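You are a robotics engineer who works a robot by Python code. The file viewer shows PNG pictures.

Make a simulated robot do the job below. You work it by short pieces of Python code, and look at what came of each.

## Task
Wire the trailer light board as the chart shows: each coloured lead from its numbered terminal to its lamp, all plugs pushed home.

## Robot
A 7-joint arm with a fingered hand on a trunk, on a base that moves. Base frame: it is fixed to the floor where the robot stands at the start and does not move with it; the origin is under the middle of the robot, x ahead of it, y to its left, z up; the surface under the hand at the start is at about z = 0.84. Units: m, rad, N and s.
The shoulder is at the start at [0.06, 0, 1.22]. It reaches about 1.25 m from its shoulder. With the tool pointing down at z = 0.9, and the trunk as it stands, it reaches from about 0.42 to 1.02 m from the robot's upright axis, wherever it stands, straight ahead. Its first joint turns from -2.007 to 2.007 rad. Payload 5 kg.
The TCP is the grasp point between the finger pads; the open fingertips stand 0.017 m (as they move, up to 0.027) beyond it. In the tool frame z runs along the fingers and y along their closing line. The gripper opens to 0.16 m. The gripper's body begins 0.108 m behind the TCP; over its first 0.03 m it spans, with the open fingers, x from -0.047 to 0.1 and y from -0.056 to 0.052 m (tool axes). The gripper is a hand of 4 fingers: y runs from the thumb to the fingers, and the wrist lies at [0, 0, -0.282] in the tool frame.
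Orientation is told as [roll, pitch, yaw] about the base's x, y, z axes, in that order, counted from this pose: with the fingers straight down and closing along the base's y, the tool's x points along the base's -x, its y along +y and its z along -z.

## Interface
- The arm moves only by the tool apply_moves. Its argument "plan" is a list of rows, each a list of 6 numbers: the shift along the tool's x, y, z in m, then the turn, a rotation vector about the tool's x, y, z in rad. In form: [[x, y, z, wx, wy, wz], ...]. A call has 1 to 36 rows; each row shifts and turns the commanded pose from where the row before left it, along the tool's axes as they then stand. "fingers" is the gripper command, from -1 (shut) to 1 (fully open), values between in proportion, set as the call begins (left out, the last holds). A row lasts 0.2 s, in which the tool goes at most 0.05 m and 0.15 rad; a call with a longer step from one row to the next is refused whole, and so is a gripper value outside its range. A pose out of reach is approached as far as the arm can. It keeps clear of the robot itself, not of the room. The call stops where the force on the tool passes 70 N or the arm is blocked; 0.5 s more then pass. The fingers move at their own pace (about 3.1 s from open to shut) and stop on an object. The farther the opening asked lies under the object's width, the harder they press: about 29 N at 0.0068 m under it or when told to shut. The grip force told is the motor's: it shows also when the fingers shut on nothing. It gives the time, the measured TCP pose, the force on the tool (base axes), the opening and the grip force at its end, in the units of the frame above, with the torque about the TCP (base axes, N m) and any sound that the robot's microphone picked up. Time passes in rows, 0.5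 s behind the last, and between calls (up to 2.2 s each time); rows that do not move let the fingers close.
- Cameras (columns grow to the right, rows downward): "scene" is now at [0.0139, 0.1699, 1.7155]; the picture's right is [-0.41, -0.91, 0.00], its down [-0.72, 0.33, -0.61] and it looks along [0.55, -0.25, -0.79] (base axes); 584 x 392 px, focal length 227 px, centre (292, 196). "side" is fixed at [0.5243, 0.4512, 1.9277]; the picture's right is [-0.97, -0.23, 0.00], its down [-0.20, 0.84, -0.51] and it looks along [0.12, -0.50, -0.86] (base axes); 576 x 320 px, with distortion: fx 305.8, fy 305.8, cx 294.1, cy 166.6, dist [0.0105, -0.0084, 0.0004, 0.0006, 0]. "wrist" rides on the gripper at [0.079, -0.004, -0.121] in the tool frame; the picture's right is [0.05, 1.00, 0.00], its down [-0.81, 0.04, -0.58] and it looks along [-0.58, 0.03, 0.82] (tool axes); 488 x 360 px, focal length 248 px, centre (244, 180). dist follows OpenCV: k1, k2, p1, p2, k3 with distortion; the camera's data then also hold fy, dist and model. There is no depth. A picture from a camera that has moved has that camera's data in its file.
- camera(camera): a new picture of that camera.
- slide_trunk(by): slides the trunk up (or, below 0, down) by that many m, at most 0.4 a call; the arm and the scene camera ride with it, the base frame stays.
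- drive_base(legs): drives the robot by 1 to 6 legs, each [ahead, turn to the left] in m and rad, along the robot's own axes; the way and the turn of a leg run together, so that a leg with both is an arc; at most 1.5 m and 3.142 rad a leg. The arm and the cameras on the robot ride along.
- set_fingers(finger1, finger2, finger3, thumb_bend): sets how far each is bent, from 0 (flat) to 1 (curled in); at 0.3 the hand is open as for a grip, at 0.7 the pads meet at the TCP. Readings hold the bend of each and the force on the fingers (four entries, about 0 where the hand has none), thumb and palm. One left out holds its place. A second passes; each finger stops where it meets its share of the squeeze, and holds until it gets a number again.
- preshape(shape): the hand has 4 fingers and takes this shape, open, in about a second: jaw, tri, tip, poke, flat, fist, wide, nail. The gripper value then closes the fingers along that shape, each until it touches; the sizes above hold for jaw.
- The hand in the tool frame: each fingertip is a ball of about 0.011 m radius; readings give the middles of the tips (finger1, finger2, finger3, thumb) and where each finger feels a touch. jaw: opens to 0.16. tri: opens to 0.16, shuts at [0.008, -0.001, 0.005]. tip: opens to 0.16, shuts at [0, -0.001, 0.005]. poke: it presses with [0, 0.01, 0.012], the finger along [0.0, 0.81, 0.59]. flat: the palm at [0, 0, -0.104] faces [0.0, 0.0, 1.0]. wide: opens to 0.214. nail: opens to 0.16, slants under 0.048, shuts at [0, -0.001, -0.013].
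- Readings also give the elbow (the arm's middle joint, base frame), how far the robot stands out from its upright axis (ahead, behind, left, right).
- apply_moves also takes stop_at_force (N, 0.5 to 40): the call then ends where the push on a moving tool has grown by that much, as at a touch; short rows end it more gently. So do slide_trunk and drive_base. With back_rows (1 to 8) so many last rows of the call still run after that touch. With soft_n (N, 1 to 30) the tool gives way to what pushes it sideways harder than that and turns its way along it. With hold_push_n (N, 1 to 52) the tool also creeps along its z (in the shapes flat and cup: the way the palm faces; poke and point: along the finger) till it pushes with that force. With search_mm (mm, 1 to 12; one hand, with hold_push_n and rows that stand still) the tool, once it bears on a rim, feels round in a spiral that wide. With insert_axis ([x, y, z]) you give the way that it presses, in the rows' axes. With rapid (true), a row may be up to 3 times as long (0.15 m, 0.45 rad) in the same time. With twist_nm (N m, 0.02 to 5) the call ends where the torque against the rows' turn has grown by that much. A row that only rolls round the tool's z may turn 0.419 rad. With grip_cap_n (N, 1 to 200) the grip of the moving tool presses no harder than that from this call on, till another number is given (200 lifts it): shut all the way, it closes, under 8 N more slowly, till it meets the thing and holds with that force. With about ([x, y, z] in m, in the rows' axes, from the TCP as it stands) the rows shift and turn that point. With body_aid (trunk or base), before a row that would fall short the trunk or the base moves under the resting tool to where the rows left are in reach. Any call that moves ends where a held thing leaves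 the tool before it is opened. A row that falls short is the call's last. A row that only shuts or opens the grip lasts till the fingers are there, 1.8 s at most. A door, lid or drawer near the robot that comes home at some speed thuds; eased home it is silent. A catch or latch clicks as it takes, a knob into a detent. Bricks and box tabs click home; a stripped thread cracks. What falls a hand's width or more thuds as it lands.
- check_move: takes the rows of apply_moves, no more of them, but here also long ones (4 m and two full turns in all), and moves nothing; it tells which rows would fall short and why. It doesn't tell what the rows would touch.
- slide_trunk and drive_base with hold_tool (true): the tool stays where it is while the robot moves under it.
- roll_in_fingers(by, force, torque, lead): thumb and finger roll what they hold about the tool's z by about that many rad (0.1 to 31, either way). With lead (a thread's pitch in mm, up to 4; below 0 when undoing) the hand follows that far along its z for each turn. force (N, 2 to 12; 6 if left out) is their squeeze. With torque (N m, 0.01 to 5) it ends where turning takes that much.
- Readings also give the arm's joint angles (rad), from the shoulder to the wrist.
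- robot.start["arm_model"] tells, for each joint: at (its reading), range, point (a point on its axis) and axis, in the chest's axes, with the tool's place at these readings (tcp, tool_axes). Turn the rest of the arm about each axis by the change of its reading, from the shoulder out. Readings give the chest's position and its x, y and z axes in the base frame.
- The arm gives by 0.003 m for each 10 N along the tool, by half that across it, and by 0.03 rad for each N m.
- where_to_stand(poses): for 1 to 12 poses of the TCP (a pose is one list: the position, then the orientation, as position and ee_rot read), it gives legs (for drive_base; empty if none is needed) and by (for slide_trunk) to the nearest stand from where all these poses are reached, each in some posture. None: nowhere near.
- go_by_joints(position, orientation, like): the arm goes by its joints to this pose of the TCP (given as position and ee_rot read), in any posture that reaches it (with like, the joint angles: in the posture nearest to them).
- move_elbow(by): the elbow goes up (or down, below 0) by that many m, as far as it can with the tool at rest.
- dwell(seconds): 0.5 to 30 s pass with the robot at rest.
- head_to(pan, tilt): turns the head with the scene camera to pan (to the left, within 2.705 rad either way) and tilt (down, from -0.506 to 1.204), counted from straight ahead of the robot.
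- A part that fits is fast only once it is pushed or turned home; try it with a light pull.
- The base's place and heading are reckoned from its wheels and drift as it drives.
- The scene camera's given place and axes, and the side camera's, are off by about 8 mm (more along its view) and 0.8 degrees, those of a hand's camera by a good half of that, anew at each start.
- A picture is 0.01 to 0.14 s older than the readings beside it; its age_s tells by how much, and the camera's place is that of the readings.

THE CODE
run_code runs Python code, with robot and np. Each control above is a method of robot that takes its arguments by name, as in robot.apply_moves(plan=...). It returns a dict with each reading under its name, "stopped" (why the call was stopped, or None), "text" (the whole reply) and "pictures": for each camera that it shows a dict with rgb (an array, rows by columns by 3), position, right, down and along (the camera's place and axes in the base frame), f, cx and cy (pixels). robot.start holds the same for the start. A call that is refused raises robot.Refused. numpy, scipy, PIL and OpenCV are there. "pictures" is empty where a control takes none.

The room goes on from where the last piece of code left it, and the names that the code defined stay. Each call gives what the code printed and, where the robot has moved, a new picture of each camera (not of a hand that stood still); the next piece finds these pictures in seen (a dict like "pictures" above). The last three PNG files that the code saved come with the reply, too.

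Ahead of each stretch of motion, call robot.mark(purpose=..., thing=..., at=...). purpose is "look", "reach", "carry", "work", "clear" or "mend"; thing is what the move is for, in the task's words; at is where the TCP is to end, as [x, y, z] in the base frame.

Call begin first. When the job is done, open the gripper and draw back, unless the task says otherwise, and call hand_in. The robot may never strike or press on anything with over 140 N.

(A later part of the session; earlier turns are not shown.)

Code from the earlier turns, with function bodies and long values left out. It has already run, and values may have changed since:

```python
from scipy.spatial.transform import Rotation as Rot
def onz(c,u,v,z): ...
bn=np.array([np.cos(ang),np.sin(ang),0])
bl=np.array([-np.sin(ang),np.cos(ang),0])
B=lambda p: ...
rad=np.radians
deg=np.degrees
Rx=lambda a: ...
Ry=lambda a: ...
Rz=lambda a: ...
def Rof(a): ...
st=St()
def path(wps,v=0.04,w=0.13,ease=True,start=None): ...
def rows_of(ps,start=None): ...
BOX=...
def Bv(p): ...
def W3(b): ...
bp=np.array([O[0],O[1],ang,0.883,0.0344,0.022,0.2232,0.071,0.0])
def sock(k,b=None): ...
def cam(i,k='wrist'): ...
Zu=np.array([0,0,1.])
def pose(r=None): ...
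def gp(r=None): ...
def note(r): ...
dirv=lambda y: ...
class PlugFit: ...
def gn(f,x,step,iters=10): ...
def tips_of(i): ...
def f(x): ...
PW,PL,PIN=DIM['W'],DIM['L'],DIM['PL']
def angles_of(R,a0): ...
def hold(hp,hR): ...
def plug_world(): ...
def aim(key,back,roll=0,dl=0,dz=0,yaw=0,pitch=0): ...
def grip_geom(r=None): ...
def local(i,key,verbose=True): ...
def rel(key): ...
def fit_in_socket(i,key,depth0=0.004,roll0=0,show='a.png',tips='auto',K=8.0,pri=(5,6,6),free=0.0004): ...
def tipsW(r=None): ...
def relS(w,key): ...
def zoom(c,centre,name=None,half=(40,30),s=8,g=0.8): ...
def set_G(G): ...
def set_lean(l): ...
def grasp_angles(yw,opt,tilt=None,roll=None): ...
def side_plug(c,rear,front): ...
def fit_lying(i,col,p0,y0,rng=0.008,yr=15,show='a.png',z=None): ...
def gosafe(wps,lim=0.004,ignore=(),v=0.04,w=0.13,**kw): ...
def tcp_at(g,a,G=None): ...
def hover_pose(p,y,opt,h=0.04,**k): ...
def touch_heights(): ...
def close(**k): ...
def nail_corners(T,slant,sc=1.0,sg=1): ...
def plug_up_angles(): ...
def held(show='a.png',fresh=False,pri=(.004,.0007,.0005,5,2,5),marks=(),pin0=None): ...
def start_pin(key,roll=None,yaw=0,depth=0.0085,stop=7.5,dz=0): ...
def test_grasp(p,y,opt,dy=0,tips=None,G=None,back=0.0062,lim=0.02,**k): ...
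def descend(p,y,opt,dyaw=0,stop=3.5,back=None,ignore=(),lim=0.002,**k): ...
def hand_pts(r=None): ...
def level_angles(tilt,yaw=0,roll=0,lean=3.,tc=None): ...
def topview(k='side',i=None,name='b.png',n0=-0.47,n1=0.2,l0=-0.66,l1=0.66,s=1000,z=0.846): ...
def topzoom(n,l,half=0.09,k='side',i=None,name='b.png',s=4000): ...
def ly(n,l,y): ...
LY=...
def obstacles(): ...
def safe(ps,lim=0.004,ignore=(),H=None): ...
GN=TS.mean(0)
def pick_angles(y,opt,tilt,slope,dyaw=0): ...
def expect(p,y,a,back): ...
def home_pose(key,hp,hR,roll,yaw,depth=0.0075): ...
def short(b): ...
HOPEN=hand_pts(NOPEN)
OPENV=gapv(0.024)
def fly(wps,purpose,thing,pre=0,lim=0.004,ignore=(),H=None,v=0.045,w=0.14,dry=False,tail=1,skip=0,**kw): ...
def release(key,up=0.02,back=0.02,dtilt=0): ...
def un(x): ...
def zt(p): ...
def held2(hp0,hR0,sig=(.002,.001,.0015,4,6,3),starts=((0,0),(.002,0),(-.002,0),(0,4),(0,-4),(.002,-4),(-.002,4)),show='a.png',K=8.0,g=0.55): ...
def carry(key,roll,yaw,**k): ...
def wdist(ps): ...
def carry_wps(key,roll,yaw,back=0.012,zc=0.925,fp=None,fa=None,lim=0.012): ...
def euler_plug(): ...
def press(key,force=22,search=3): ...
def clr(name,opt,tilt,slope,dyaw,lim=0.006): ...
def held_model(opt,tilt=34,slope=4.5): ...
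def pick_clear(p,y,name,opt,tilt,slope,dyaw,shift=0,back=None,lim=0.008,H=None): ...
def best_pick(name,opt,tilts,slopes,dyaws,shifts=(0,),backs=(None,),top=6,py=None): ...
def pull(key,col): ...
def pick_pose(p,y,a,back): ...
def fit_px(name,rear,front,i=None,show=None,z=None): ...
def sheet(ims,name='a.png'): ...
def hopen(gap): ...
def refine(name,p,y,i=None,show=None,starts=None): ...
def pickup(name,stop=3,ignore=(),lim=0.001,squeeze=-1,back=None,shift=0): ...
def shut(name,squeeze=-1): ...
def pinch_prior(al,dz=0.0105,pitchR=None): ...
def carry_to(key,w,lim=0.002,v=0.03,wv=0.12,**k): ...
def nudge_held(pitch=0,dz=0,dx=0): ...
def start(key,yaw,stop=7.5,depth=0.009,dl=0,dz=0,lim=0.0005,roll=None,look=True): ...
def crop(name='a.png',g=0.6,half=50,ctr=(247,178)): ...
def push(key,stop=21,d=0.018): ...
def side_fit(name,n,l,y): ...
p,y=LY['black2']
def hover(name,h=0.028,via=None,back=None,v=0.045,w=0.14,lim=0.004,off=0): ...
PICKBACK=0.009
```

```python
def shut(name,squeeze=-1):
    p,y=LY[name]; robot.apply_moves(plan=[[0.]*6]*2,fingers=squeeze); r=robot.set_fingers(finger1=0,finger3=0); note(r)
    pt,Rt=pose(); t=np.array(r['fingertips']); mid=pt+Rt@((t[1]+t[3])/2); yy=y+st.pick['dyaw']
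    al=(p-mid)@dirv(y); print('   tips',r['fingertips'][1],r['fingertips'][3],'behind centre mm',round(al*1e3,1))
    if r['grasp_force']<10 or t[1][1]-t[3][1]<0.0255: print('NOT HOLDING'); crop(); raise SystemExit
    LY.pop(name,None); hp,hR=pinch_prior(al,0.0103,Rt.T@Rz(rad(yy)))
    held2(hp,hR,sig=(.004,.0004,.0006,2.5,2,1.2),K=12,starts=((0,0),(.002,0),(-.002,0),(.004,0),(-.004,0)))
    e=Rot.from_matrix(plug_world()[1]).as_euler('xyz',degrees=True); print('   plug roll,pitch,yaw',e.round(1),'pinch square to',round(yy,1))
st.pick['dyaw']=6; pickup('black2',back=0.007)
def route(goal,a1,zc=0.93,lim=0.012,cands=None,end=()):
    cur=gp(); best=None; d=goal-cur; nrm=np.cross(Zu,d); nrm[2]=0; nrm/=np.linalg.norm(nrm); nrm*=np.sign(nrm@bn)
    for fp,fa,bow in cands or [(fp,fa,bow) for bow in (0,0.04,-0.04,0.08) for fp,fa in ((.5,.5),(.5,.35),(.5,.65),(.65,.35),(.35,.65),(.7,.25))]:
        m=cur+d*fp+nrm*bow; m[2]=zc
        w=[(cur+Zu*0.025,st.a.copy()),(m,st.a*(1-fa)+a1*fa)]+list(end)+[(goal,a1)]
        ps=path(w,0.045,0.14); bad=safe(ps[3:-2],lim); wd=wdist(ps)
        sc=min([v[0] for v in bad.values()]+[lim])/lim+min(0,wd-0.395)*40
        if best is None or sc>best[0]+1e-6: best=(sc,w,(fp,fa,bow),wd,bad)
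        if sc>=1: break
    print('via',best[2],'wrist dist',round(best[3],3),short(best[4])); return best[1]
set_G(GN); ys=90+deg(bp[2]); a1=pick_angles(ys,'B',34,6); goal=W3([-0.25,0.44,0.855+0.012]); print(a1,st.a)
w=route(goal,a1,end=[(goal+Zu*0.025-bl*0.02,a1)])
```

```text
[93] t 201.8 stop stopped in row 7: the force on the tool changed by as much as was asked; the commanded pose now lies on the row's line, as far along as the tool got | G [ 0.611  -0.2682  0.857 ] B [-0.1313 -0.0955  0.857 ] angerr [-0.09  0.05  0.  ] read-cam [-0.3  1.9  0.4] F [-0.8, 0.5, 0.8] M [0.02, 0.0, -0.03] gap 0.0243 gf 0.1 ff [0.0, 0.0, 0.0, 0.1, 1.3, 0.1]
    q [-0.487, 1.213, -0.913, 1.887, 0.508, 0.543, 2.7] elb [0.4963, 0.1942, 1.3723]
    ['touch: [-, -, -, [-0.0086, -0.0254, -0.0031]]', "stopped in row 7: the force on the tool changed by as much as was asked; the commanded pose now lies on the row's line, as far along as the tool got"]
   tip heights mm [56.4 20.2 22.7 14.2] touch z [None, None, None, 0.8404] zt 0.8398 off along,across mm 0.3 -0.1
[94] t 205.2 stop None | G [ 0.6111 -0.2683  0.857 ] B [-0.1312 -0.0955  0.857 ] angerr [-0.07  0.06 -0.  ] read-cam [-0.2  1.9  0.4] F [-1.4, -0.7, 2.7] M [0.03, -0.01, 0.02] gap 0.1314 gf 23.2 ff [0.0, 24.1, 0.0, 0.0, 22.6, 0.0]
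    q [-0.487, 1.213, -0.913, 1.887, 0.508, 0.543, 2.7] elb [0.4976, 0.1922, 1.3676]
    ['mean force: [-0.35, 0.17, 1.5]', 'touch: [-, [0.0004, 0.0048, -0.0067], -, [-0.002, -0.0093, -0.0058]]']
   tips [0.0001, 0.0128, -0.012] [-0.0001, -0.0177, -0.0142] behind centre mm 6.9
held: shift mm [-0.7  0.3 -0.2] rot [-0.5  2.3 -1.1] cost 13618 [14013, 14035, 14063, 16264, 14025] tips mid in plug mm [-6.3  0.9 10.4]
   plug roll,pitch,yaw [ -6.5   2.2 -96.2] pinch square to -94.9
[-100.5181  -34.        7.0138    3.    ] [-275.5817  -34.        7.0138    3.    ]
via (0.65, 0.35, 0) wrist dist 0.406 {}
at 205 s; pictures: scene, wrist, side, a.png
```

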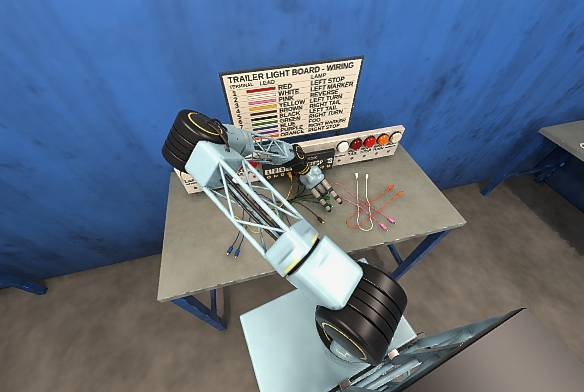

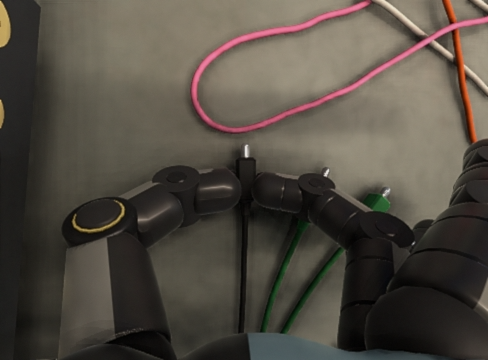

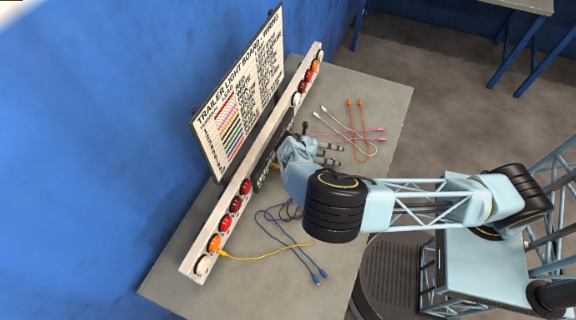

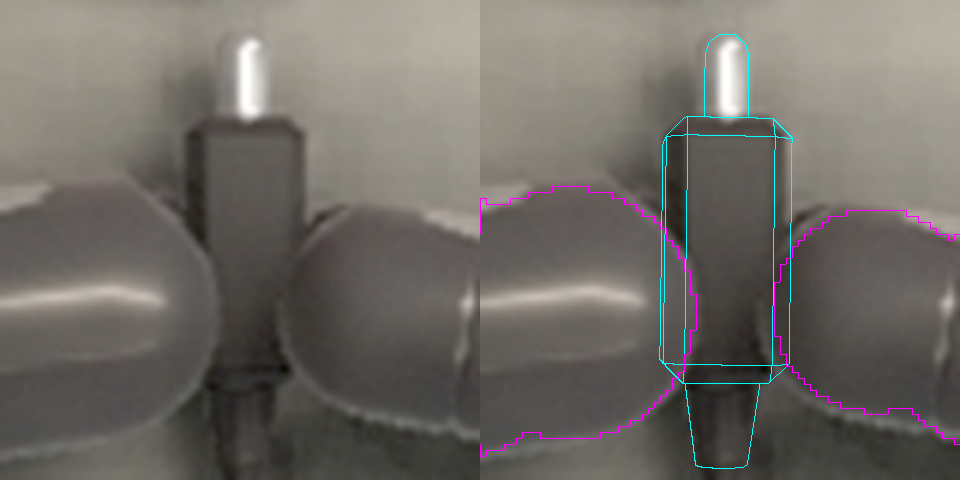

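```python
fly(w,'carry',st.thing,skip=2,tail=1); topview()
```

```text
[95] t 211.0 stop None | G [0.5875 0.2813 0.8666] B [-0.2483  0.442   0.8666] angerr [0.2  0.28 0.21] read-cam [-0.2 -0.7 -0.4] F [0.6, -4.5, 0.6] M [-0.03, 0.02, 0.04] gap 0.1311 gf 23.4 ff [0.0, 24.3, 0.1, 0.0, 21.9, 0.1]
    q [-0.749, 0.883, -0.511, 2.229, -1.061, -0.862, 1.766] elb [0.3742, 0.264, 1.5074]
    ['touch: [-, [-0.0011, 0.005, -0.0053], -, [-0.0004, -0.0087, -0.0053]]']
at 213 s; pictures: scene, wrist, side, b.png
```

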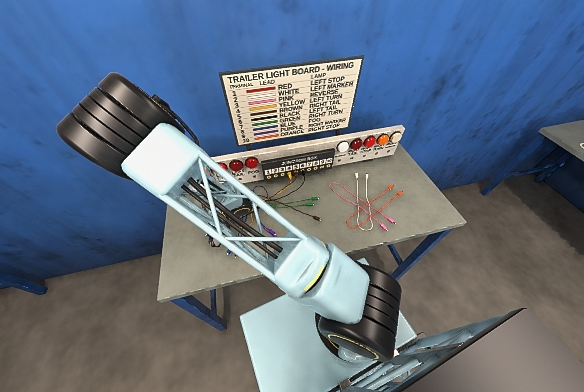

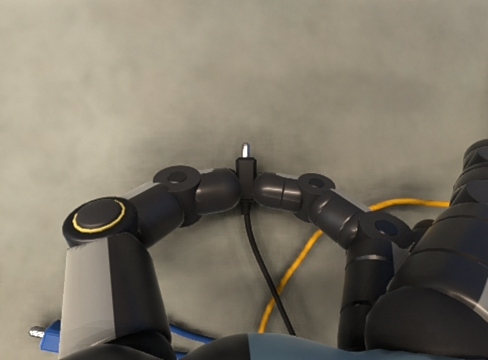

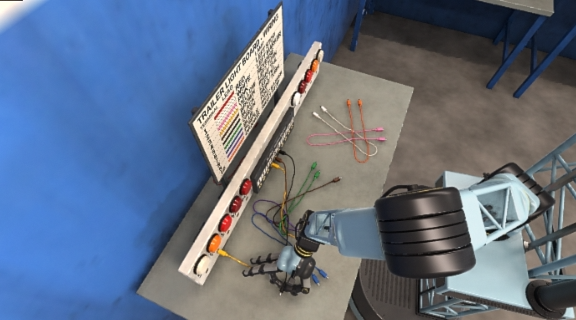

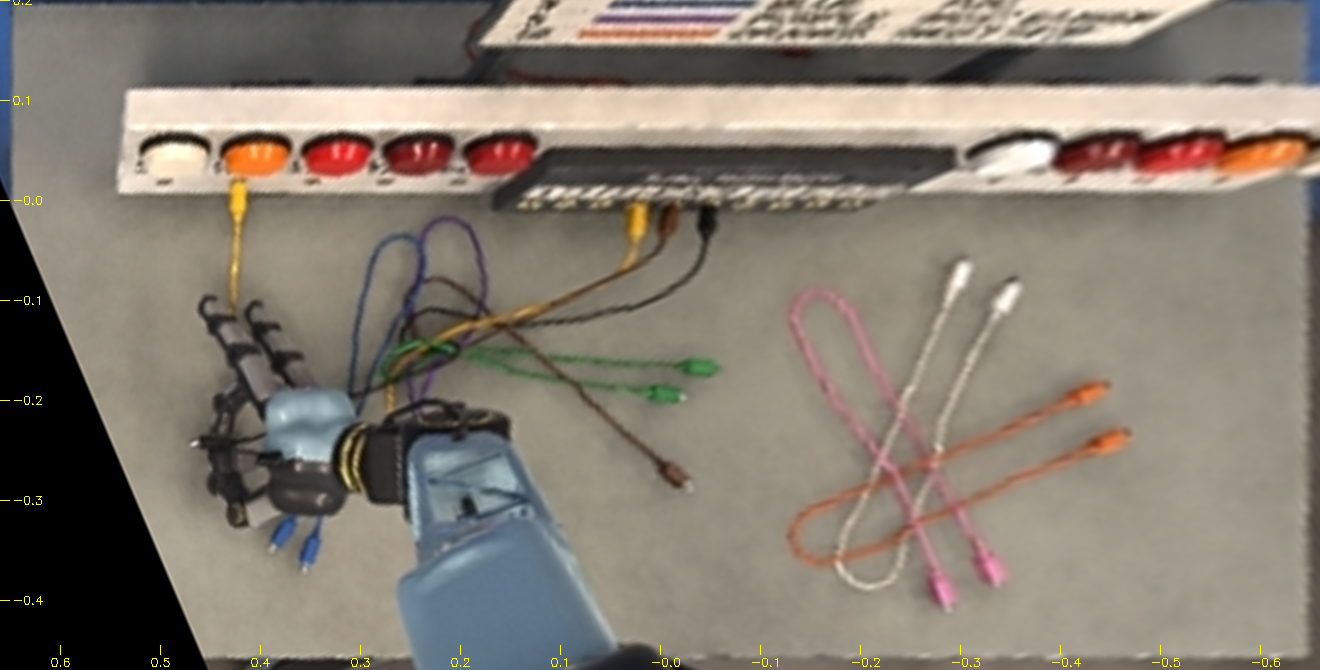

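```python
r=robot.dwell(seconds=0.5); note(r); topzoom(-0.17,0.22,half=0.18,s=2400)
```

```text
[96] t 213.4 stop None | G [0.5876 0.2813 0.8666] B [-0.2482  0.442   0.8666] angerr [0.2  0.28 0.21] read-cam [-0.1  0.4 -0.5] F [0.9, -2.1, -0.1] M [-0.04, 0.02, 0.06] gap 0.1311 gf 23.0 ff [0.0, 23.9, 0.0, 0.0, 22.1, 0.0]
    q [-0.749, 0.885, -0.51, 2.227, -1.058, -0.864, 1.765] elb [0.3742, 0.264, 1.5074]
    ['mean force: [0.48, -2.69, 0.24]', 'touch: [-, [-0.0022, 0.0047, -0.0046], -, [-0.0016, -0.0083, -0.005]]']
at 213 s; pictures: scene, wrist, side, b.png
```

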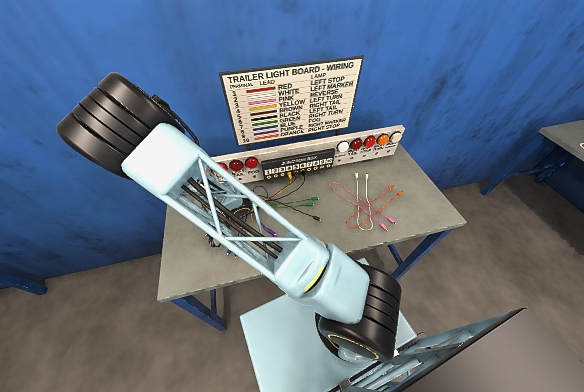

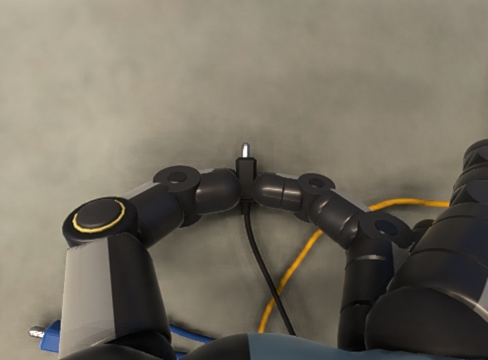

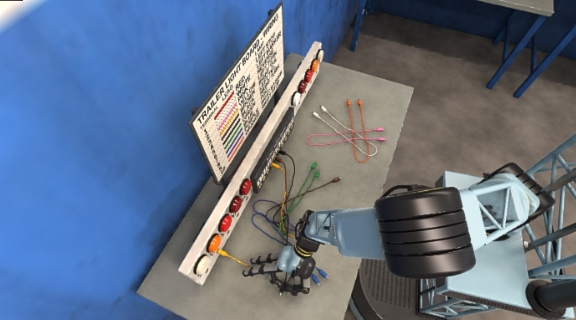

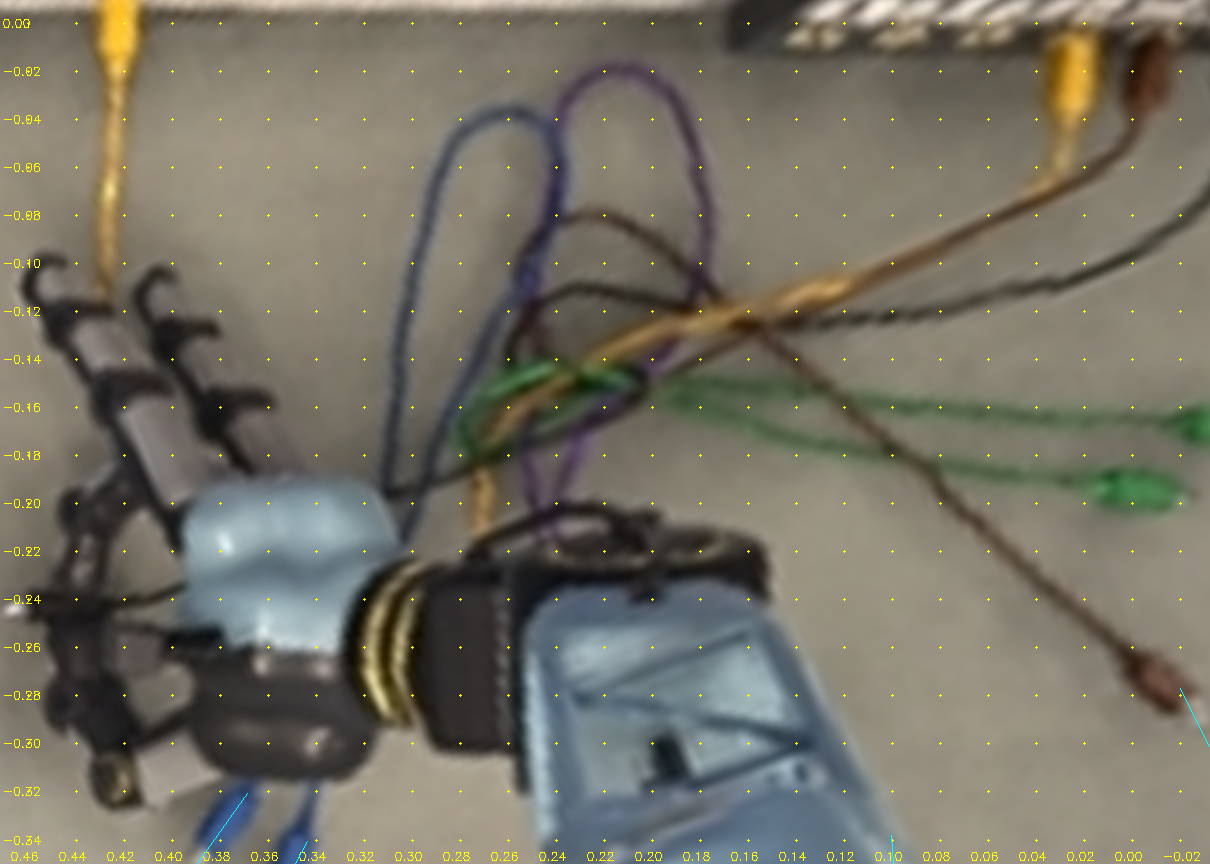

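```python
a1=pick_angles(ys+14,'B',34,6); g1=W3([-0.246,0.421,0.862])
robot.mark(purpose='carry',thing=st.thing+': set down to regrip',at=[float(x) for x in g1-Zu*0.006-Rof(a1)@GN])
ps=path([(g1,a1)],0.012,0.09); print(safe(ps,0.003))
robot.apply_moves(plan=rows_of(ps)); st.a=a1
r=robot.apply_moves(plan=[[float(x) for x in np.r_[Rof(a1).T@(-Zu*0.0014),0,0,0]]]*9,stop_at_force=2.5); note(r)
print((tipsW()[:,2]-zt(gp()))*1e3,touch_heights())
```

```text
{}
[97] t 216.3 stop stopped in row 5: the force on the tool changed by as much as was asked; the commanded pose now lies on the row's line, as far along as the tool got | G [0.5867 0.2589 0.8571] B [-0.2452  0.4198  0.8571] angerr [-0.1   0.06 -0.47] read-cam [0.8 1.9 1.2] F [-0.2, -0.7, 0.9] M [-0.04, -0.01, -0.01] gap 0.1311 gf 23.1 ff [0.1, 23.6, 0.0, 0.1, 22.7, 0.0]
    q [-0.684, 0.925, -0.536, 2.166, -1.278, -0.953, 1.684] elb [0.4017, 0.2486, 1.4916]
    ['touch: [-, [-0.0009, 0.0048, -0.0045], -, [-0.0024, -0.0088, -0.0049]]', "stopped in row 5: the force on the tool changed by as much as was asked; the commanded pose now lies on the row's line, as far along as the tool got"]
[58.2536 19.2521 23.6892 15.9365] [None, 0.8509, None, 0.8482]
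at 216 s; pictures: scene, wrist, side
```

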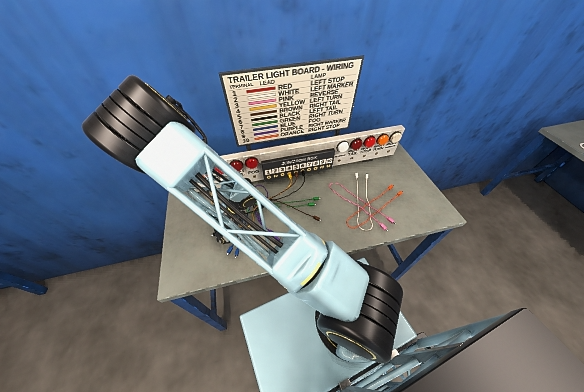

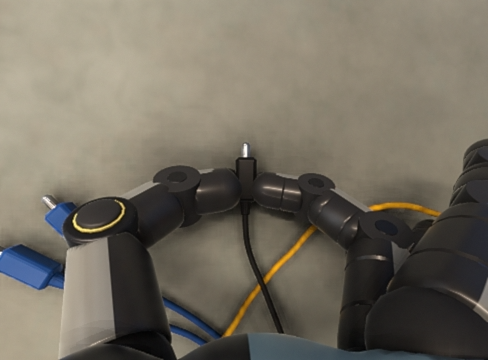

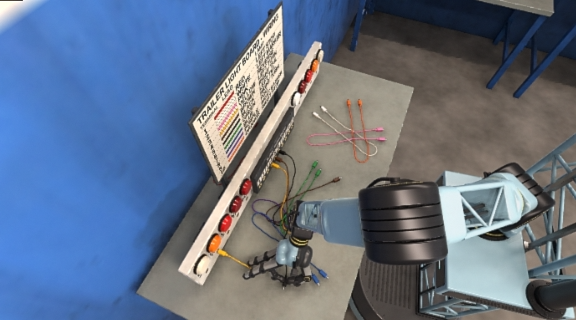

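```python
pw,Rw=plug_world(); yb=deg(np.arctan2(Rw[1,0],Rw[0,0])); pw[2]=zt(pw)+0.0065; LY['black2']=(pw,yb); print(B(pw),yb)
st.pick=dict(opt='A',tilt=34,slope=4,dyaw=0); aA=pick_angles(yb,**st.pick); gA=pick_pose(pw,yb,aA,PICKBACK)+Zu*0.03
p0,R0_=pose(); ps=[(p0+Zu*h,R0_) for h in (0.008,0.024,0.04)]
ps+=[(p0+Zu*0.04,R0_@Rz(-np.pi*j/9)) for j in range(1,10)]
pe,Re=gA-Rof(aA)@GN,Rof(aA); p1,R1=ps[-1]; dv=Rot.from_matrix(R1.T@Re).as_rotvec(); print('residual turn',deg(dv))
ps+=[(p1+(pe-p1)*t,R1@Rot.from_rotvec(dv*t).as_matrix()) for t in (0.55,1)]
bad=safe(ps[1:],0.005,('black2',),HOPEN); rows=rows_of(ps); t=robot.check_move(plan=rows)['text']; print(bad,t[:300])
if bad or not t.startswith('every'): raise SystemExit
robot.mark(purpose='reach',thing=st.thing+': regrip',at=[float(x) for x in pe])
r=robot.apply_moves(plan=[[0.]*6]*2+rows+[[0.]*6]*2,fingers=OPENV); st.a=aA; set_G(GN); note(r)
refine('black2',*LY['black2'],show='a.png')
```

```text
[-0.2451  0.4257  0.8462] 92.38823983673684
residual turn [-15.9451  -0.1025   6.6545]
{} every row is in reach
fingertips at the last pose, as now bent (base frame): [[0.462, 0.219, 0.889], [0.574, 0.256, 0.887], [0.463, 0.27, 0.92], [0.603, 0.258, 0.885]]
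Traceback (most recent call last):
  File "code133", line 10, in <module>
    r=robot.apply_moves(plan=[[0.]*6]*2+rows+[[0.]*6]*2,fingers=OPENV); st.a=aA; set_G(GN); note(r)
Refused: row 15 steps farther than a row can; nothing moved
at 216 s; pictures: scene, wrist, side
```

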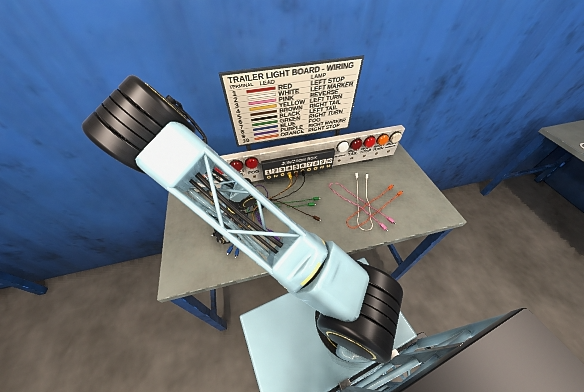

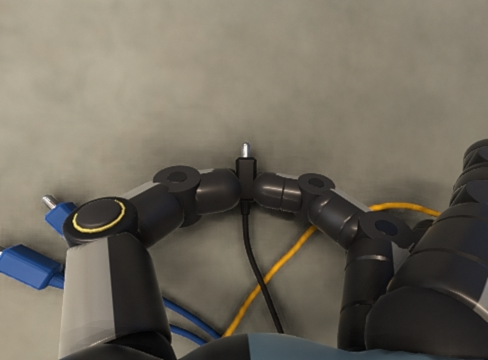

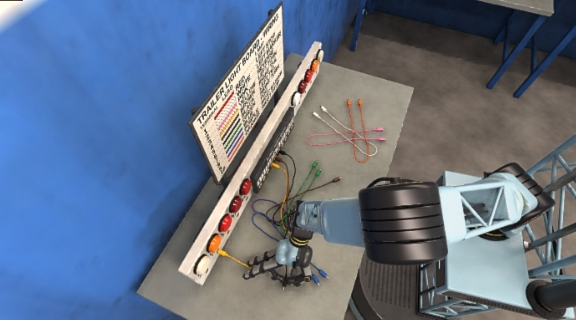

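```python
ps=[(p0+Zu*h,R0_) for h in (0.008,0.024,0.04)]
ps+=[(p0+Zu*0.04,R0_@Rz(-rad(173.3)*j/9)) for j in range(1,10)]
p1,R1=ps[-1]; dv=Rot.from_matrix(R1.T@Re).as_rotvec(); print('residual turn',deg(dv))
ps+=[(p1+(pe-p1)*t,R1@Rot.from_rotvec(dv*t).as_matrix()) for t in (0.4,0.78,1)]
bad=safe(ps[1:],0.005,('black2',),HOPEN); rows=rows_of(ps)
for j in range(3,12): rows[j]=[0.,0.,0.,0.,0.,rows[j][5]]
if bad: print(bad); raise SystemExit
r=robot.apply_moves(plan=[[0.]*6]*2+rows+[[0.]*6]*2,fingers=OPENV); st.a=aA; set_G(GN); note(r)
refine('black2',*LY['black2'],show='a.png')
```

```text
residual turn [-15.9148   0.829   -0.0023]
[98] t 221.3 stop None | G [0.5882 0.2555 0.8843] B [-0.2432  0.4167  0.8843] angerr [-0.37 -0.27  0.32] read-cam [0.4 2.3 1.3] F [0.5, 0.0, 0.6] M [0.01, 0.0, 0.0] gap 0.0248 gf 0.0 ff [0.0, 0.0, 0.0, 0.0, 0.0, 0.1]
    q [-0.848, 1.056, -0.829, 2.009, -1.595, -1.297, -1.021] elb [0.3797, 0.3155, 1.4386]
    ['mean force: [-0.1, -0.34, 0.23]']
black2 B [-0.2461  0.4147  0.8462] yaw 106.9 cost 9080 moved mm [ -1. -11.   0.]
at 221 s; pictures: scene, wrist, side, a.png
```

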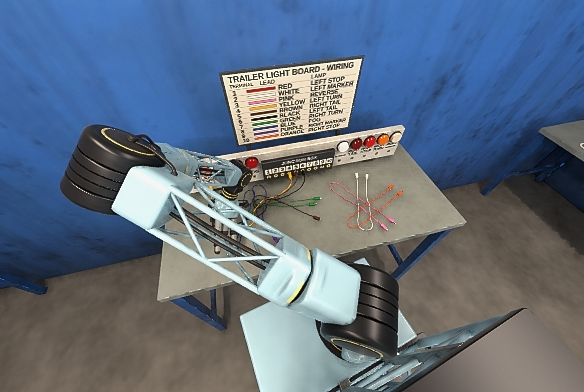

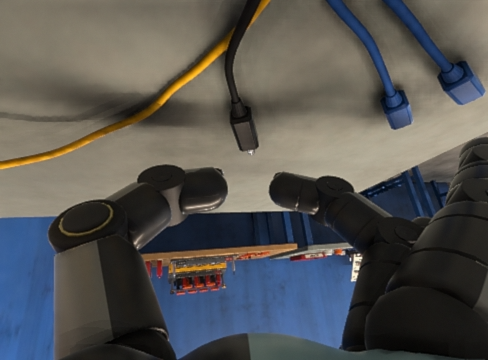

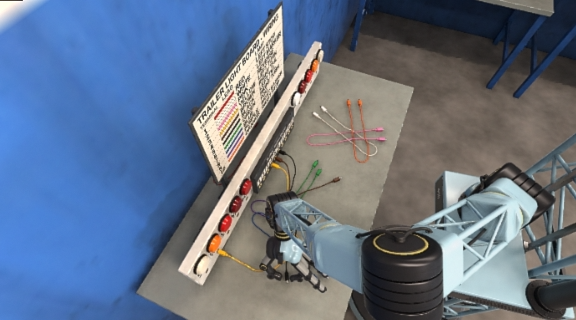

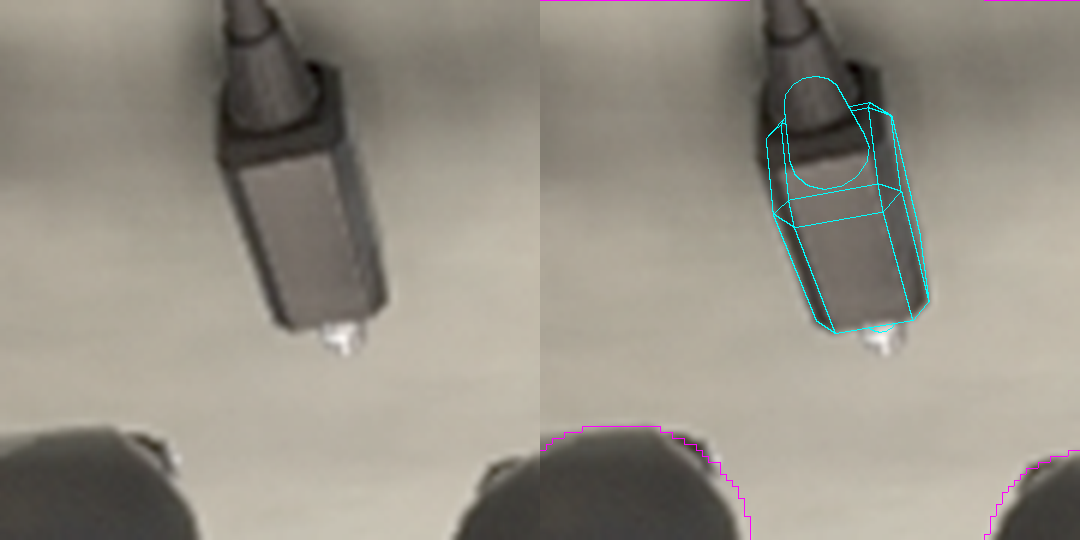

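```python
def fit_free(p,y,pitches=(0,-10,-20),i=None,show='a.png',rolls=(0,)):
    i=st.i if i is None else i; z0=zt(p)
    def un(x):
        R=Rz(x[2])@Ry(x[3])@Rx(x[4]); cs=np.array([[sx*(PL/2-0.001),sy*0.0055,sz*0.0065] for sx in(-1,1) for sy in(-1,1) for sz in(-1,1)]+[[sx*(PL/2-0.001),sy*0.0065,sz*0.0055] for sx in(-1,1) for sy in(-1,1) for sz in(-1,1)])
        return np.r_[x[:2],z0-(cs@R.T)[:,2].min()+abs(x[5])],R
    F=PlugFit(i,p,Rz(rad(y)),tips_of(i),half=55); F.prep(p,Rz(rad(y)),grow=11,use=12)
    f=lambda x:np.r_[F.resid(*un(x)),8*x[5]/0.002,8*x[4]/0.2]; S=[3e-4,3e-4,.02,.03,.03,3e-4]; u=dirv(y)[:2]
    cand=[np.r_[p[:2]+u*a,rad(y+c),rad(pt),rad(rl),0.0002] for a in np.arange(-.016,.009,.002) for c in (-5,0,5) for pt in pitches for rl in rolls]
    cs=[(f(x)**2).sum() for x in cand]; res=[gn(f,cand[j],S,8) for j in np.argsort(cs)[:4]]; x=min(res,key=lambda r:r[1])[0]
    F.prep(*un(x)); x,cst,sd=gn(f,x,S,10); p,R=un(x); F.show(p,R,show,g=0.6)
    print('B',B(p),'yaw,pitch,roll',deg(x[2:5]).round(1),'lift',round(x[5],4),'cost',round(cst)); return p,R
pf,Rf=fit_free(*LY['black2'])
```

```text
B [-0.2426  0.4062  0.8492] yaw,pitch,roll [108.3 -13.9  -1.8] lift -0.0 cost 6557
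at 221 s; pictures: a.png
```

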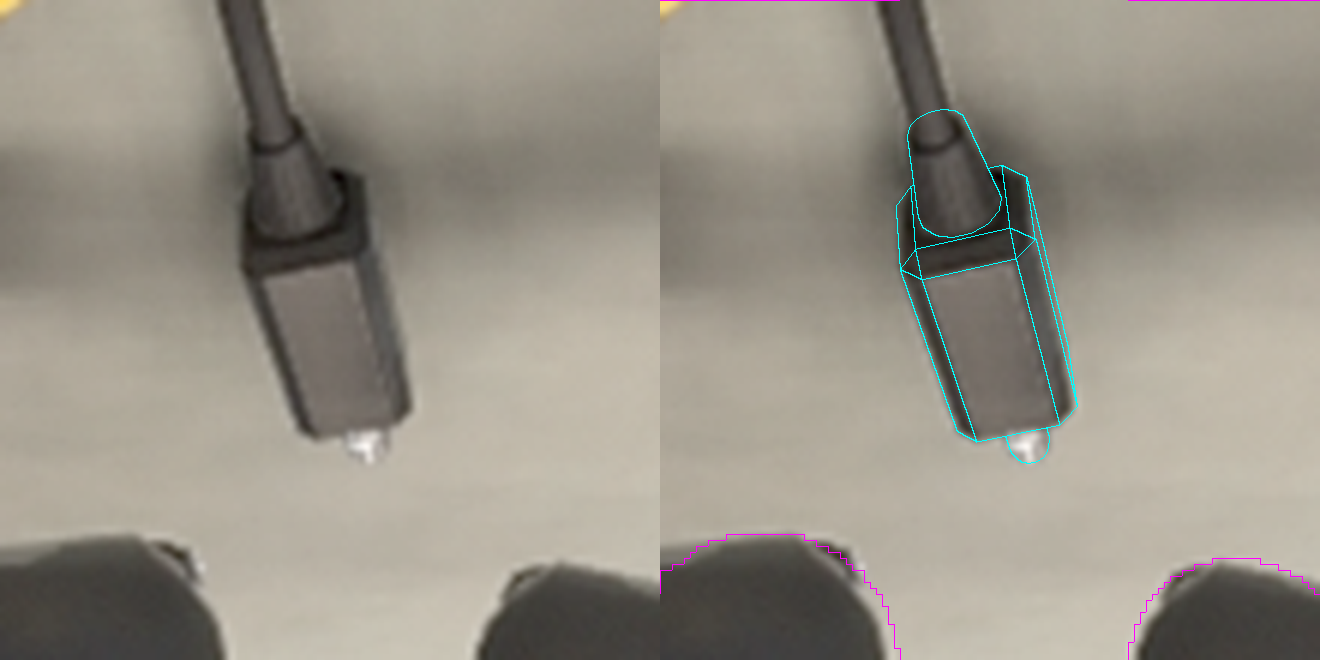

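```python
c=cam(st.i)
cordY=np.array([onz(c,u,v,0.8425) for u,v in [(230,40),(200,70),(165,98),(130,120),(90,137),(50,154),(5,165)]]); print([B(q)[:2].round(3).tolist() for q in cordY])
sheet([fit_px('blue2',(394,100),(402,120)),fit_px('blue1',(455,73),(470,95))])
LY['black2']=(np.r_[pf[:2],zt(pf)+0.0065],108.3); p,y=LY['black2']
def cord_clear(cord,pose_,H=None,rc=0.002):
    H=H or HOPEN; P=np.concatenate([np.linspace(a,b,12) for a,b in zip(cord[:-1],cord[1:])]); pt,R=pose_; out={}
    for n,h in H.items():
        d=(np.linalg.norm((pt+h[:,:3]@R.T)[:,None]-P[None],axis=2)-h[:,3:4]-rc).min()
        if d<0.006: out[n]=round(d*1e3,1)
    return out
for dy in (-10,-5,0,5,10):
  for t,s in ((34,4),(38,5.5)):
    a=pick_angles(y,'A',t,s,dy); g=pick_pose(p,y,a,0.009); print(dy,t,cord_clear(cordY,(g-Rof(a)@GN,Rof(a))),short(pick_clear(p,y,'black2','A',t,s,dy)))
```

```text
[[-0.221, 0.353], [-0.211, 0.371], [-0.196, 0.393], [-0.177, 0.416], [-0.152, 0.438], [-0.122, 0.464], [-0.088, 0.484]]
blue2 B [-0.3349  0.3775  0.8454] yaw 135.6 cost 10601 moved mm [-2.9  0.5 -0. ]
blue1 B [-0.3522  0.3508  0.8451] yaw 151.4 cost 10644 moved mm [0.8 0.8 0. ]
-10 34 {'th': np.float64(-0.3), 'th2': np.float64(-1.8)} {'f1-table': 5.0, 'f1-blue1': 4.0}
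-10 38 {'th': np.float64(-1.2), 'th2': np.float64(-2.7)} {'f1-table': 6.6, 'f1-blue1': 4.5}
-5 34 {'th': np.float64(2.1), 'th2': np.float64(0.6)} {'f1-table': 5.0}
-5 38 {'th': np.float64(1.2), 'th2': np.float64(-0.3)} {'f1-table': 6.6}
0 34 {'th': np.float64(5.0), 'th2': np.float64(3.5)} {'f1-table': 5.0}
0 38 {'th': np.float64(4.2), 'th2': np.float64(2.7)} {'f1-table': 6.6}
5 34 {} {'f1-table': 5.0}
5 38 {'th2': np.float64(5.3)} {'f1-table': 6.6}
10 34 {} {'f1-table': 5.0}
10 38 {} {'f1-table': 6.6}
at 221 s; pictures: a.png
```

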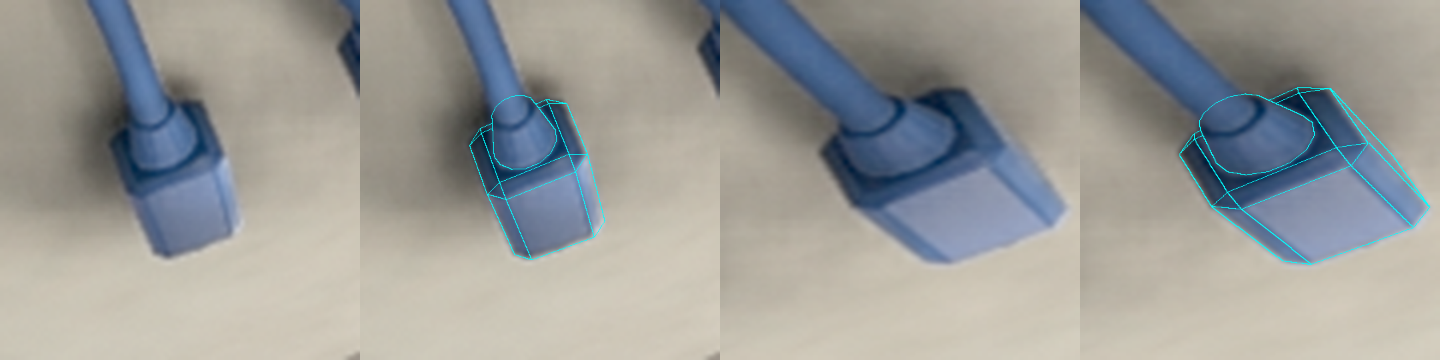

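```python
st.pick=dict(opt='A',tilt=39,slope=5.5,dyaw=3)
pickup('black2',back=0.008)
held2(st.hp,st.hR,sig=(.003,.0004,.001,2.5,8,1.2),K=12,starts=((0,0),(0,-5),(0,-10),(0,-14),(-.002,-10),(.002,-5)))
print(Rot.from_matrix(plug_world()[1]).as_euler('xyz',degrees=True).round(1))
```

```text
[99] t 224.6 stop stopped in row 12: the force on the tool changed by as much as was asked; the commanded pose now lies on the row's line, as far along as the tool got | G [0.5913 0.2396 0.8563] B [-0.2374  0.4016  0.8563] angerr [ 0.09  0.04 -0.3 ] read-cam [-2.  -0.   0.1] F [1.1, 0.2, 2.0] M [-0.01, -0.04, -0.01] gap 0.0244 gf 0.2 ff [0.0, 0.0, 0.1, 0.1, 1.8, 0.0]
    q [-0.738, 1.162, -0.778, 1.834, -1.766, -1.442, -1.203] elb [0.4277, 0.2948, 1.3916]
    ['touch: [-, -, -, [0.0078, -0.0258, -0.0015]]', "stopped in row 12: the force on the tool changed by as much as was asked; the commanded pose now lies on the row's line, as far along as the tool got"]
   tip heights mm [18.9 19.2 54.2 13.7] touch z [None, None, None, 0.8391] zt 0.8396 off along,across mm 1.5 -2.4
[100] t 227.2 stop None | G [0.5898 0.238  0.856 ] B [-0.2386  0.3997  0.856 ] angerr [ 0.08  0.12 -0.27] read-cam [-0.1  0.9 -0.7] F [-0.1, 0.1, -0.3] M [-0.04, 0.01, 0.01] gap 0.131 gf 23.6 ff [0.0, 23.8, 0.0, 0.0, 23.5, 0.1]
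    q [-0.737, 1.162, -0.778, 1.836, -1.768, -1.442, -1.203] elb [0.4296, 0.2913, 1.3892]
    ['mean force: [-0.03, -0.12, 0.6]', 'touch: [-, [0.0008, 0.0052, -0.0088], -, [0.0018, -0.0078, -0.0091]]']
   tips [0.0005, 0.0132, -0.0139] [-0.0003, -0.0174, -0.0137] behind centre mm 8.2
held: shift mm [ 3.  -0.4 -0.6] rot [-1.8 -0.7  0.3] cost 4161 [4810, 4799, 4821, 4804, 4819] tips mid in plug mm [-11.2  -0.9  10.9]
   plug roll,pitch,yaw [  3.8  -0.7 111.3] pinch square to 111.3
held: shift mm [ 1.7  0.  -0.6] rot [ 0.5 -0.7  0.1] cost 3479 [3867, 3883, 3875, 3879, 3881, 3888] tips mid in plug mm [-12.9  -0.9  11.5]
[  4.3  -1.5 111.4]
at 227 s; pictures: scene, wrist, side, a.png
```

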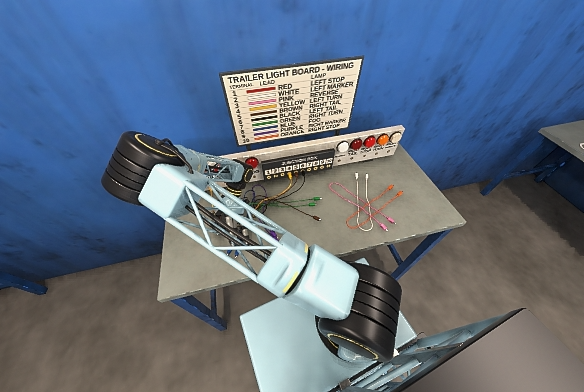

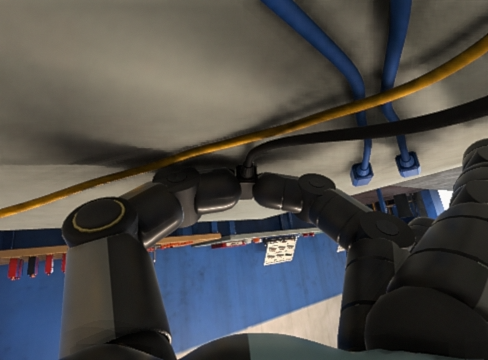

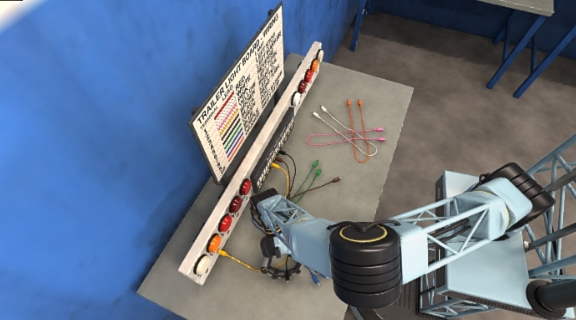

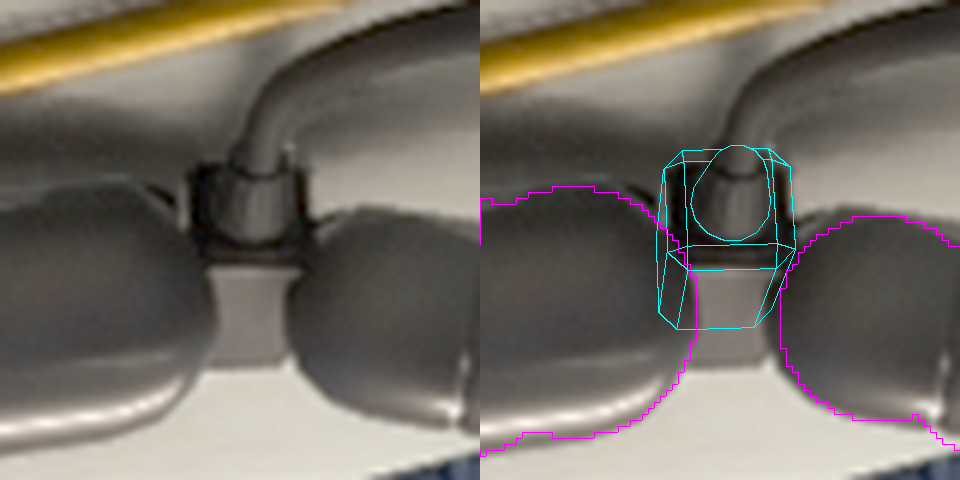

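```python
pt,Rt=pose(); hp,hR=pinch_prior(0.009,0.0097,Rt.T@Rz(rad(111.3))@Ry(rad(-12)))
held2(hp,hR,sig=(.002,.0004,.001,2.5,4,1.2),K=12,starts=((0,0),(0,-3),(0,3),(-.002,0),(.002,0)))
print(Rot.from_matrix(plug_world()[1]).as_euler('xyz',degrees=True).round(1))
def home_pose(key,hp,hR,roll,yaw,depth=0.0075,pitch=0):
    R=Rz(bp[2]+rad(yaw))@Ry(rad(pitch))@Rx(rad(roll))@hR.T; return sock(key)+bn*depth-R@(hp+hR[:,0]*(PL/2+PIN)),R
for pitch in (0,-3):
  for roll in (2,6,10):
    print(pitch,roll,[short(safe([home_pose('LTAIL',st.hp,st.hR,roll,yaw,depth=0.011,pitch=pitch)],0.009)) for yaw in (3,5)])
```

```text
held: shift mm [ 0.9 -0.5 -0.9] rot [-0.9 -1.4 -0.4] cost 5485 [6029, 6014, 6030, 6030, 6029] tips mid in plug mm [-9.8 -0.8 10.6]
[  4.9 -13.3 109.4]
0 2 [{'f3-board': -4.8, 'f3-lampsL': -11.7, 'th-board': 8.2, 'th2-board': 7.0, 'th2-lampsL': 8.4, 'palm-lampsL': -2.1}, {'f3-board': -0.6, 'f3-lampsL': -9.0, 'th-board': 7.0, 'th2-board': 5.5, 'th2-lampsL': 6.5, 'palm-lampsL': -3.8}]
0 6 [{'f3-board': -5.0, 'f3-lampsL': -12.0, 'th-board': 8.2, 'th2-board': 7.0, 'palm-lampsL': -2.5}, {'f3-board': -0.8, 'f3-lampsL': -10.0, 'th-board': 6.9, 'th2-board': 5.4, 'th2-lampsL': 8.0, 'palm-lampsL': -4.5}]
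0 10 [{'f3-board': -5.2, 'f3-lampsL': -15.8, 'th-board': 8.2, 'th2-board': 7.0, 'palm-lampsL': -2.9}, {'f3-board': -1.1, 'f3-lampsL': -12.9, 'th-board': 6.9, 'th2-board': 5.4, 'palm-lampsL': -5.2}]
-3 2 [{'f3-board': -2.9, 'f3-lampsL': -8.1, 'th-board': 8.6, 'th2-board': 7.6, 'palm-lampsL': 4.0}, {'f3-board': 1.4, 'f3-lampsL': -5.4, 'th-board': 7.5, 'th2-board': 6.0, 'palm-lampsL': 2.3}]
-3 6 [{'f3-board': -2.6, 'f3-lampsL': -8.7, 'th-board': 8.5, 'th2-board': 7.4, 'palm-lampsL': 3.4}, {'f3-board': 1.6, 'f3-lampsL': -8.0, 'th-board': 7.3, 'th2-board': 5.8, 'palm-lampsL': 1.4}]
-3 10 [{'f3-board': -2.3, 'f3-lampsL': -11.9, 'th-board': 8.4, 'th2-board': 7.2, 'palm-lampsL': 2.8}, {'f3-board': 1.7, 'f3-lampsL': -9.1, 'th-board': 7.1, 'th2-board': 5.6, 'palm-lampsL': 0.5}]
at 227 s; pictures: a.png
```

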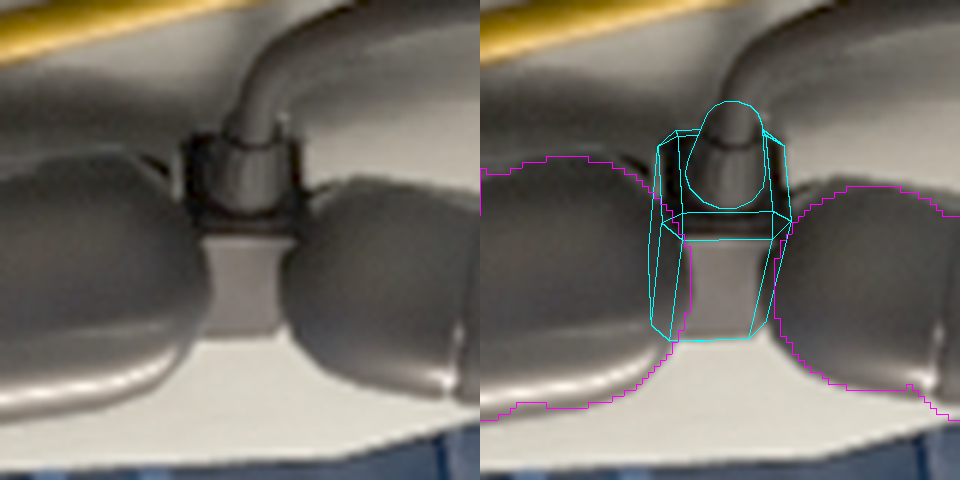

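```python
LAMPC=[(s*(0.22+0.07*k),0.9935) for s in (1,-1) for k in range(5)]
def _safe_box(ps,lim,ignore,H):
    bad={}
    for i,(p,R) in enumerate(ps):
        for n,h in H.items():
            b=Bv(p+h[:,:3]@R.T)
            for k,(lo,hi) in BOX.items():
                if k.startswith('lamps'):
                    C=np.array([c for c in LAMPC if (c[0]>0)==(k=='lampsL')]); rr=np.linalg.norm(b[:,None,1:]-C[None],axis=2).min(1)
                    q=np.c_[-0.021-b[:,0],rr-0.031]
                else: q=np.maximum(np.array(lo)-b,b-np.array(hi))
                d=(np.linalg.norm(np.maximum(q,0),axis=1)+np.minimum(q.max(1),0)-h[:,3]).min(); key=f'{n}-{k}'
                if d<lim and key not in ignore and d<bad.get(key,(9,))[0]: bad[key]=(round(float(d),4),i)
    return bad
_safe_old=_safe_box
for pitch in (-2,-4):
  for roll in (-10,-6,-2):
    print(pitch,roll,[short(safe([home_pose('LTAIL',st.hp,st.hR,roll,yaw,depth=0.010,pitch=pitch)],0.006)) for yaw in (4,5.5)])
```

```text
-2 -10 [{'f3-board': -1.0, 'f3-lampsL': 0.9, 'th2-lampsL': 5.5, 'palm-lampsL': 4.2, 'f3-plugLTURN': -1.9}, {'f3-board': 2.3, 'f3-lampsL': 2.8, 'th2-lampsL': 4.2, 'palm-lampsL': 3.6, 'f3-plugLTURN': -1.4}]
-2 -6 [{'f3-board': -0.7, 'f3-lampsL': -2.3, 'palm-lampsL': 4.4, 'f3-plugLTURN': 5.3}, {'f3-board': 2.6, 'f3-lampsL': -0.5, 'th2-lampsL': 5.9, 'palm-lampsL': 3.9, 'f3-plugLTURN': 5.6}]
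-2 -2 [{'f3-board': -0.5, 'f3-lampsL': -3.2, 'palm-lampsL': 3.1}, {'f3-board': 2.7, 'f3-lampsL': -1.2, 'palm-lampsL': 1.9}]
-4 -10 [{'f3-board': -0.6, 'f3-lampsL': 3.3, 'f3-plugLTURN': -2.1}, {'f3-board': 2.7, 'f3-lampsL': 5.2, 'f3-plugLTURN': -1.7}]
-4 -6 [{'f3-board': -0.1, 'f3-lampsL': 0.2, 'f3-plugLTURN': 5.0}, {'f3-board': 3.2, 'f3-lampsL': 2.0, 'f3-plugLTURN': 5.4}]
-4 -2 [{'f3-board': 0.4, 'f3-lampsL': -0.7}, {'f3-board': 3.7, 'f3-lampsL': 1.1, 'palm-lampsL': 5.8}]
at 227 s; pictures: none, as the robot has not moved
```

```python
def carry(key,roll,yaw,pitch=0,back=0.012,dz=0.002,dl=0,zc=0.925,lim=0.003,cands=None):
    g,a=aim(key,back,roll=roll,yaw=yaw,pitch=pitch,dz=dz,dl=dl)
    w=route(g,a,zc=zc,end=[(g-bn*0.022+Zu*0.005,a)],cands=cands)
    carry_to(key,w,lim=lim,v=0.04,wv=0.13)
def aim(key,back,roll=0,dl=0,dz=0,yaw=0,pitch=0):
    R=Rz(bp[2]+rad(yaw))@Ry(rad(pitch))@Rx(rad(roll))@st.hR.T
    a0=st.a.copy(); a0[0]=deg(bp[2])-(180 if a0[1]<0 else 0); a0[2]=roll*(1 if a0[1]>0 else -1)
    return sock(key)-bn*back+bl*dl+[0,0,dz],angles_of(R,a0)
carry('LTAIL',-4,4,pitch=-3,dz=0.003)
```

```text
via (0.5, 0.5, 0) wrist dist 0.51 {}
[101] t 231.7 stop None | G [0.793  0.0943 0.8978] B [-0.0139  0.2928  0.8978] angerr [0.25 0.06 0.14] read-cam [0.5 0.6 0.2] F [0.0, 0.3, 0.3] M [0.0, -0.02, -0.01] gap 0.1306 gf 23.3 ff [0.0, 23.4, 0.0, 0.0, 22.5, 0.1]
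    q [-0.813, 0.967, -0.806, 2.012, -1.185, -0.45, 0.188] elb [0.3789, 0.2902, 1.4791]
    ['mean force: [0.77, -0.24, -0.43]', 'touch: [-, [0.0003, 0.005, -0.0081], -, [0.0016, -0.0082, -0.0088]]']
rings [1] socket offset n,l,z mm [-0.2 -0.6  0.4]
held: shift mm [ 0.  -0.1 -0.3] rot [-0.4  1.2 -0.2] cost 2773 [4090, 4082, 4082, 4069, 4081, 4077, 4086] tips mid in plug mm [-10.   -0.7  10.8]
pin tip from LTAIL: n -13.7 l 2.8 z 2.1 mm; roll,pitch,yaw [-4.1 -1.7  3.8]
at 232 s; pictures: scene, wrist, side, a.png
```

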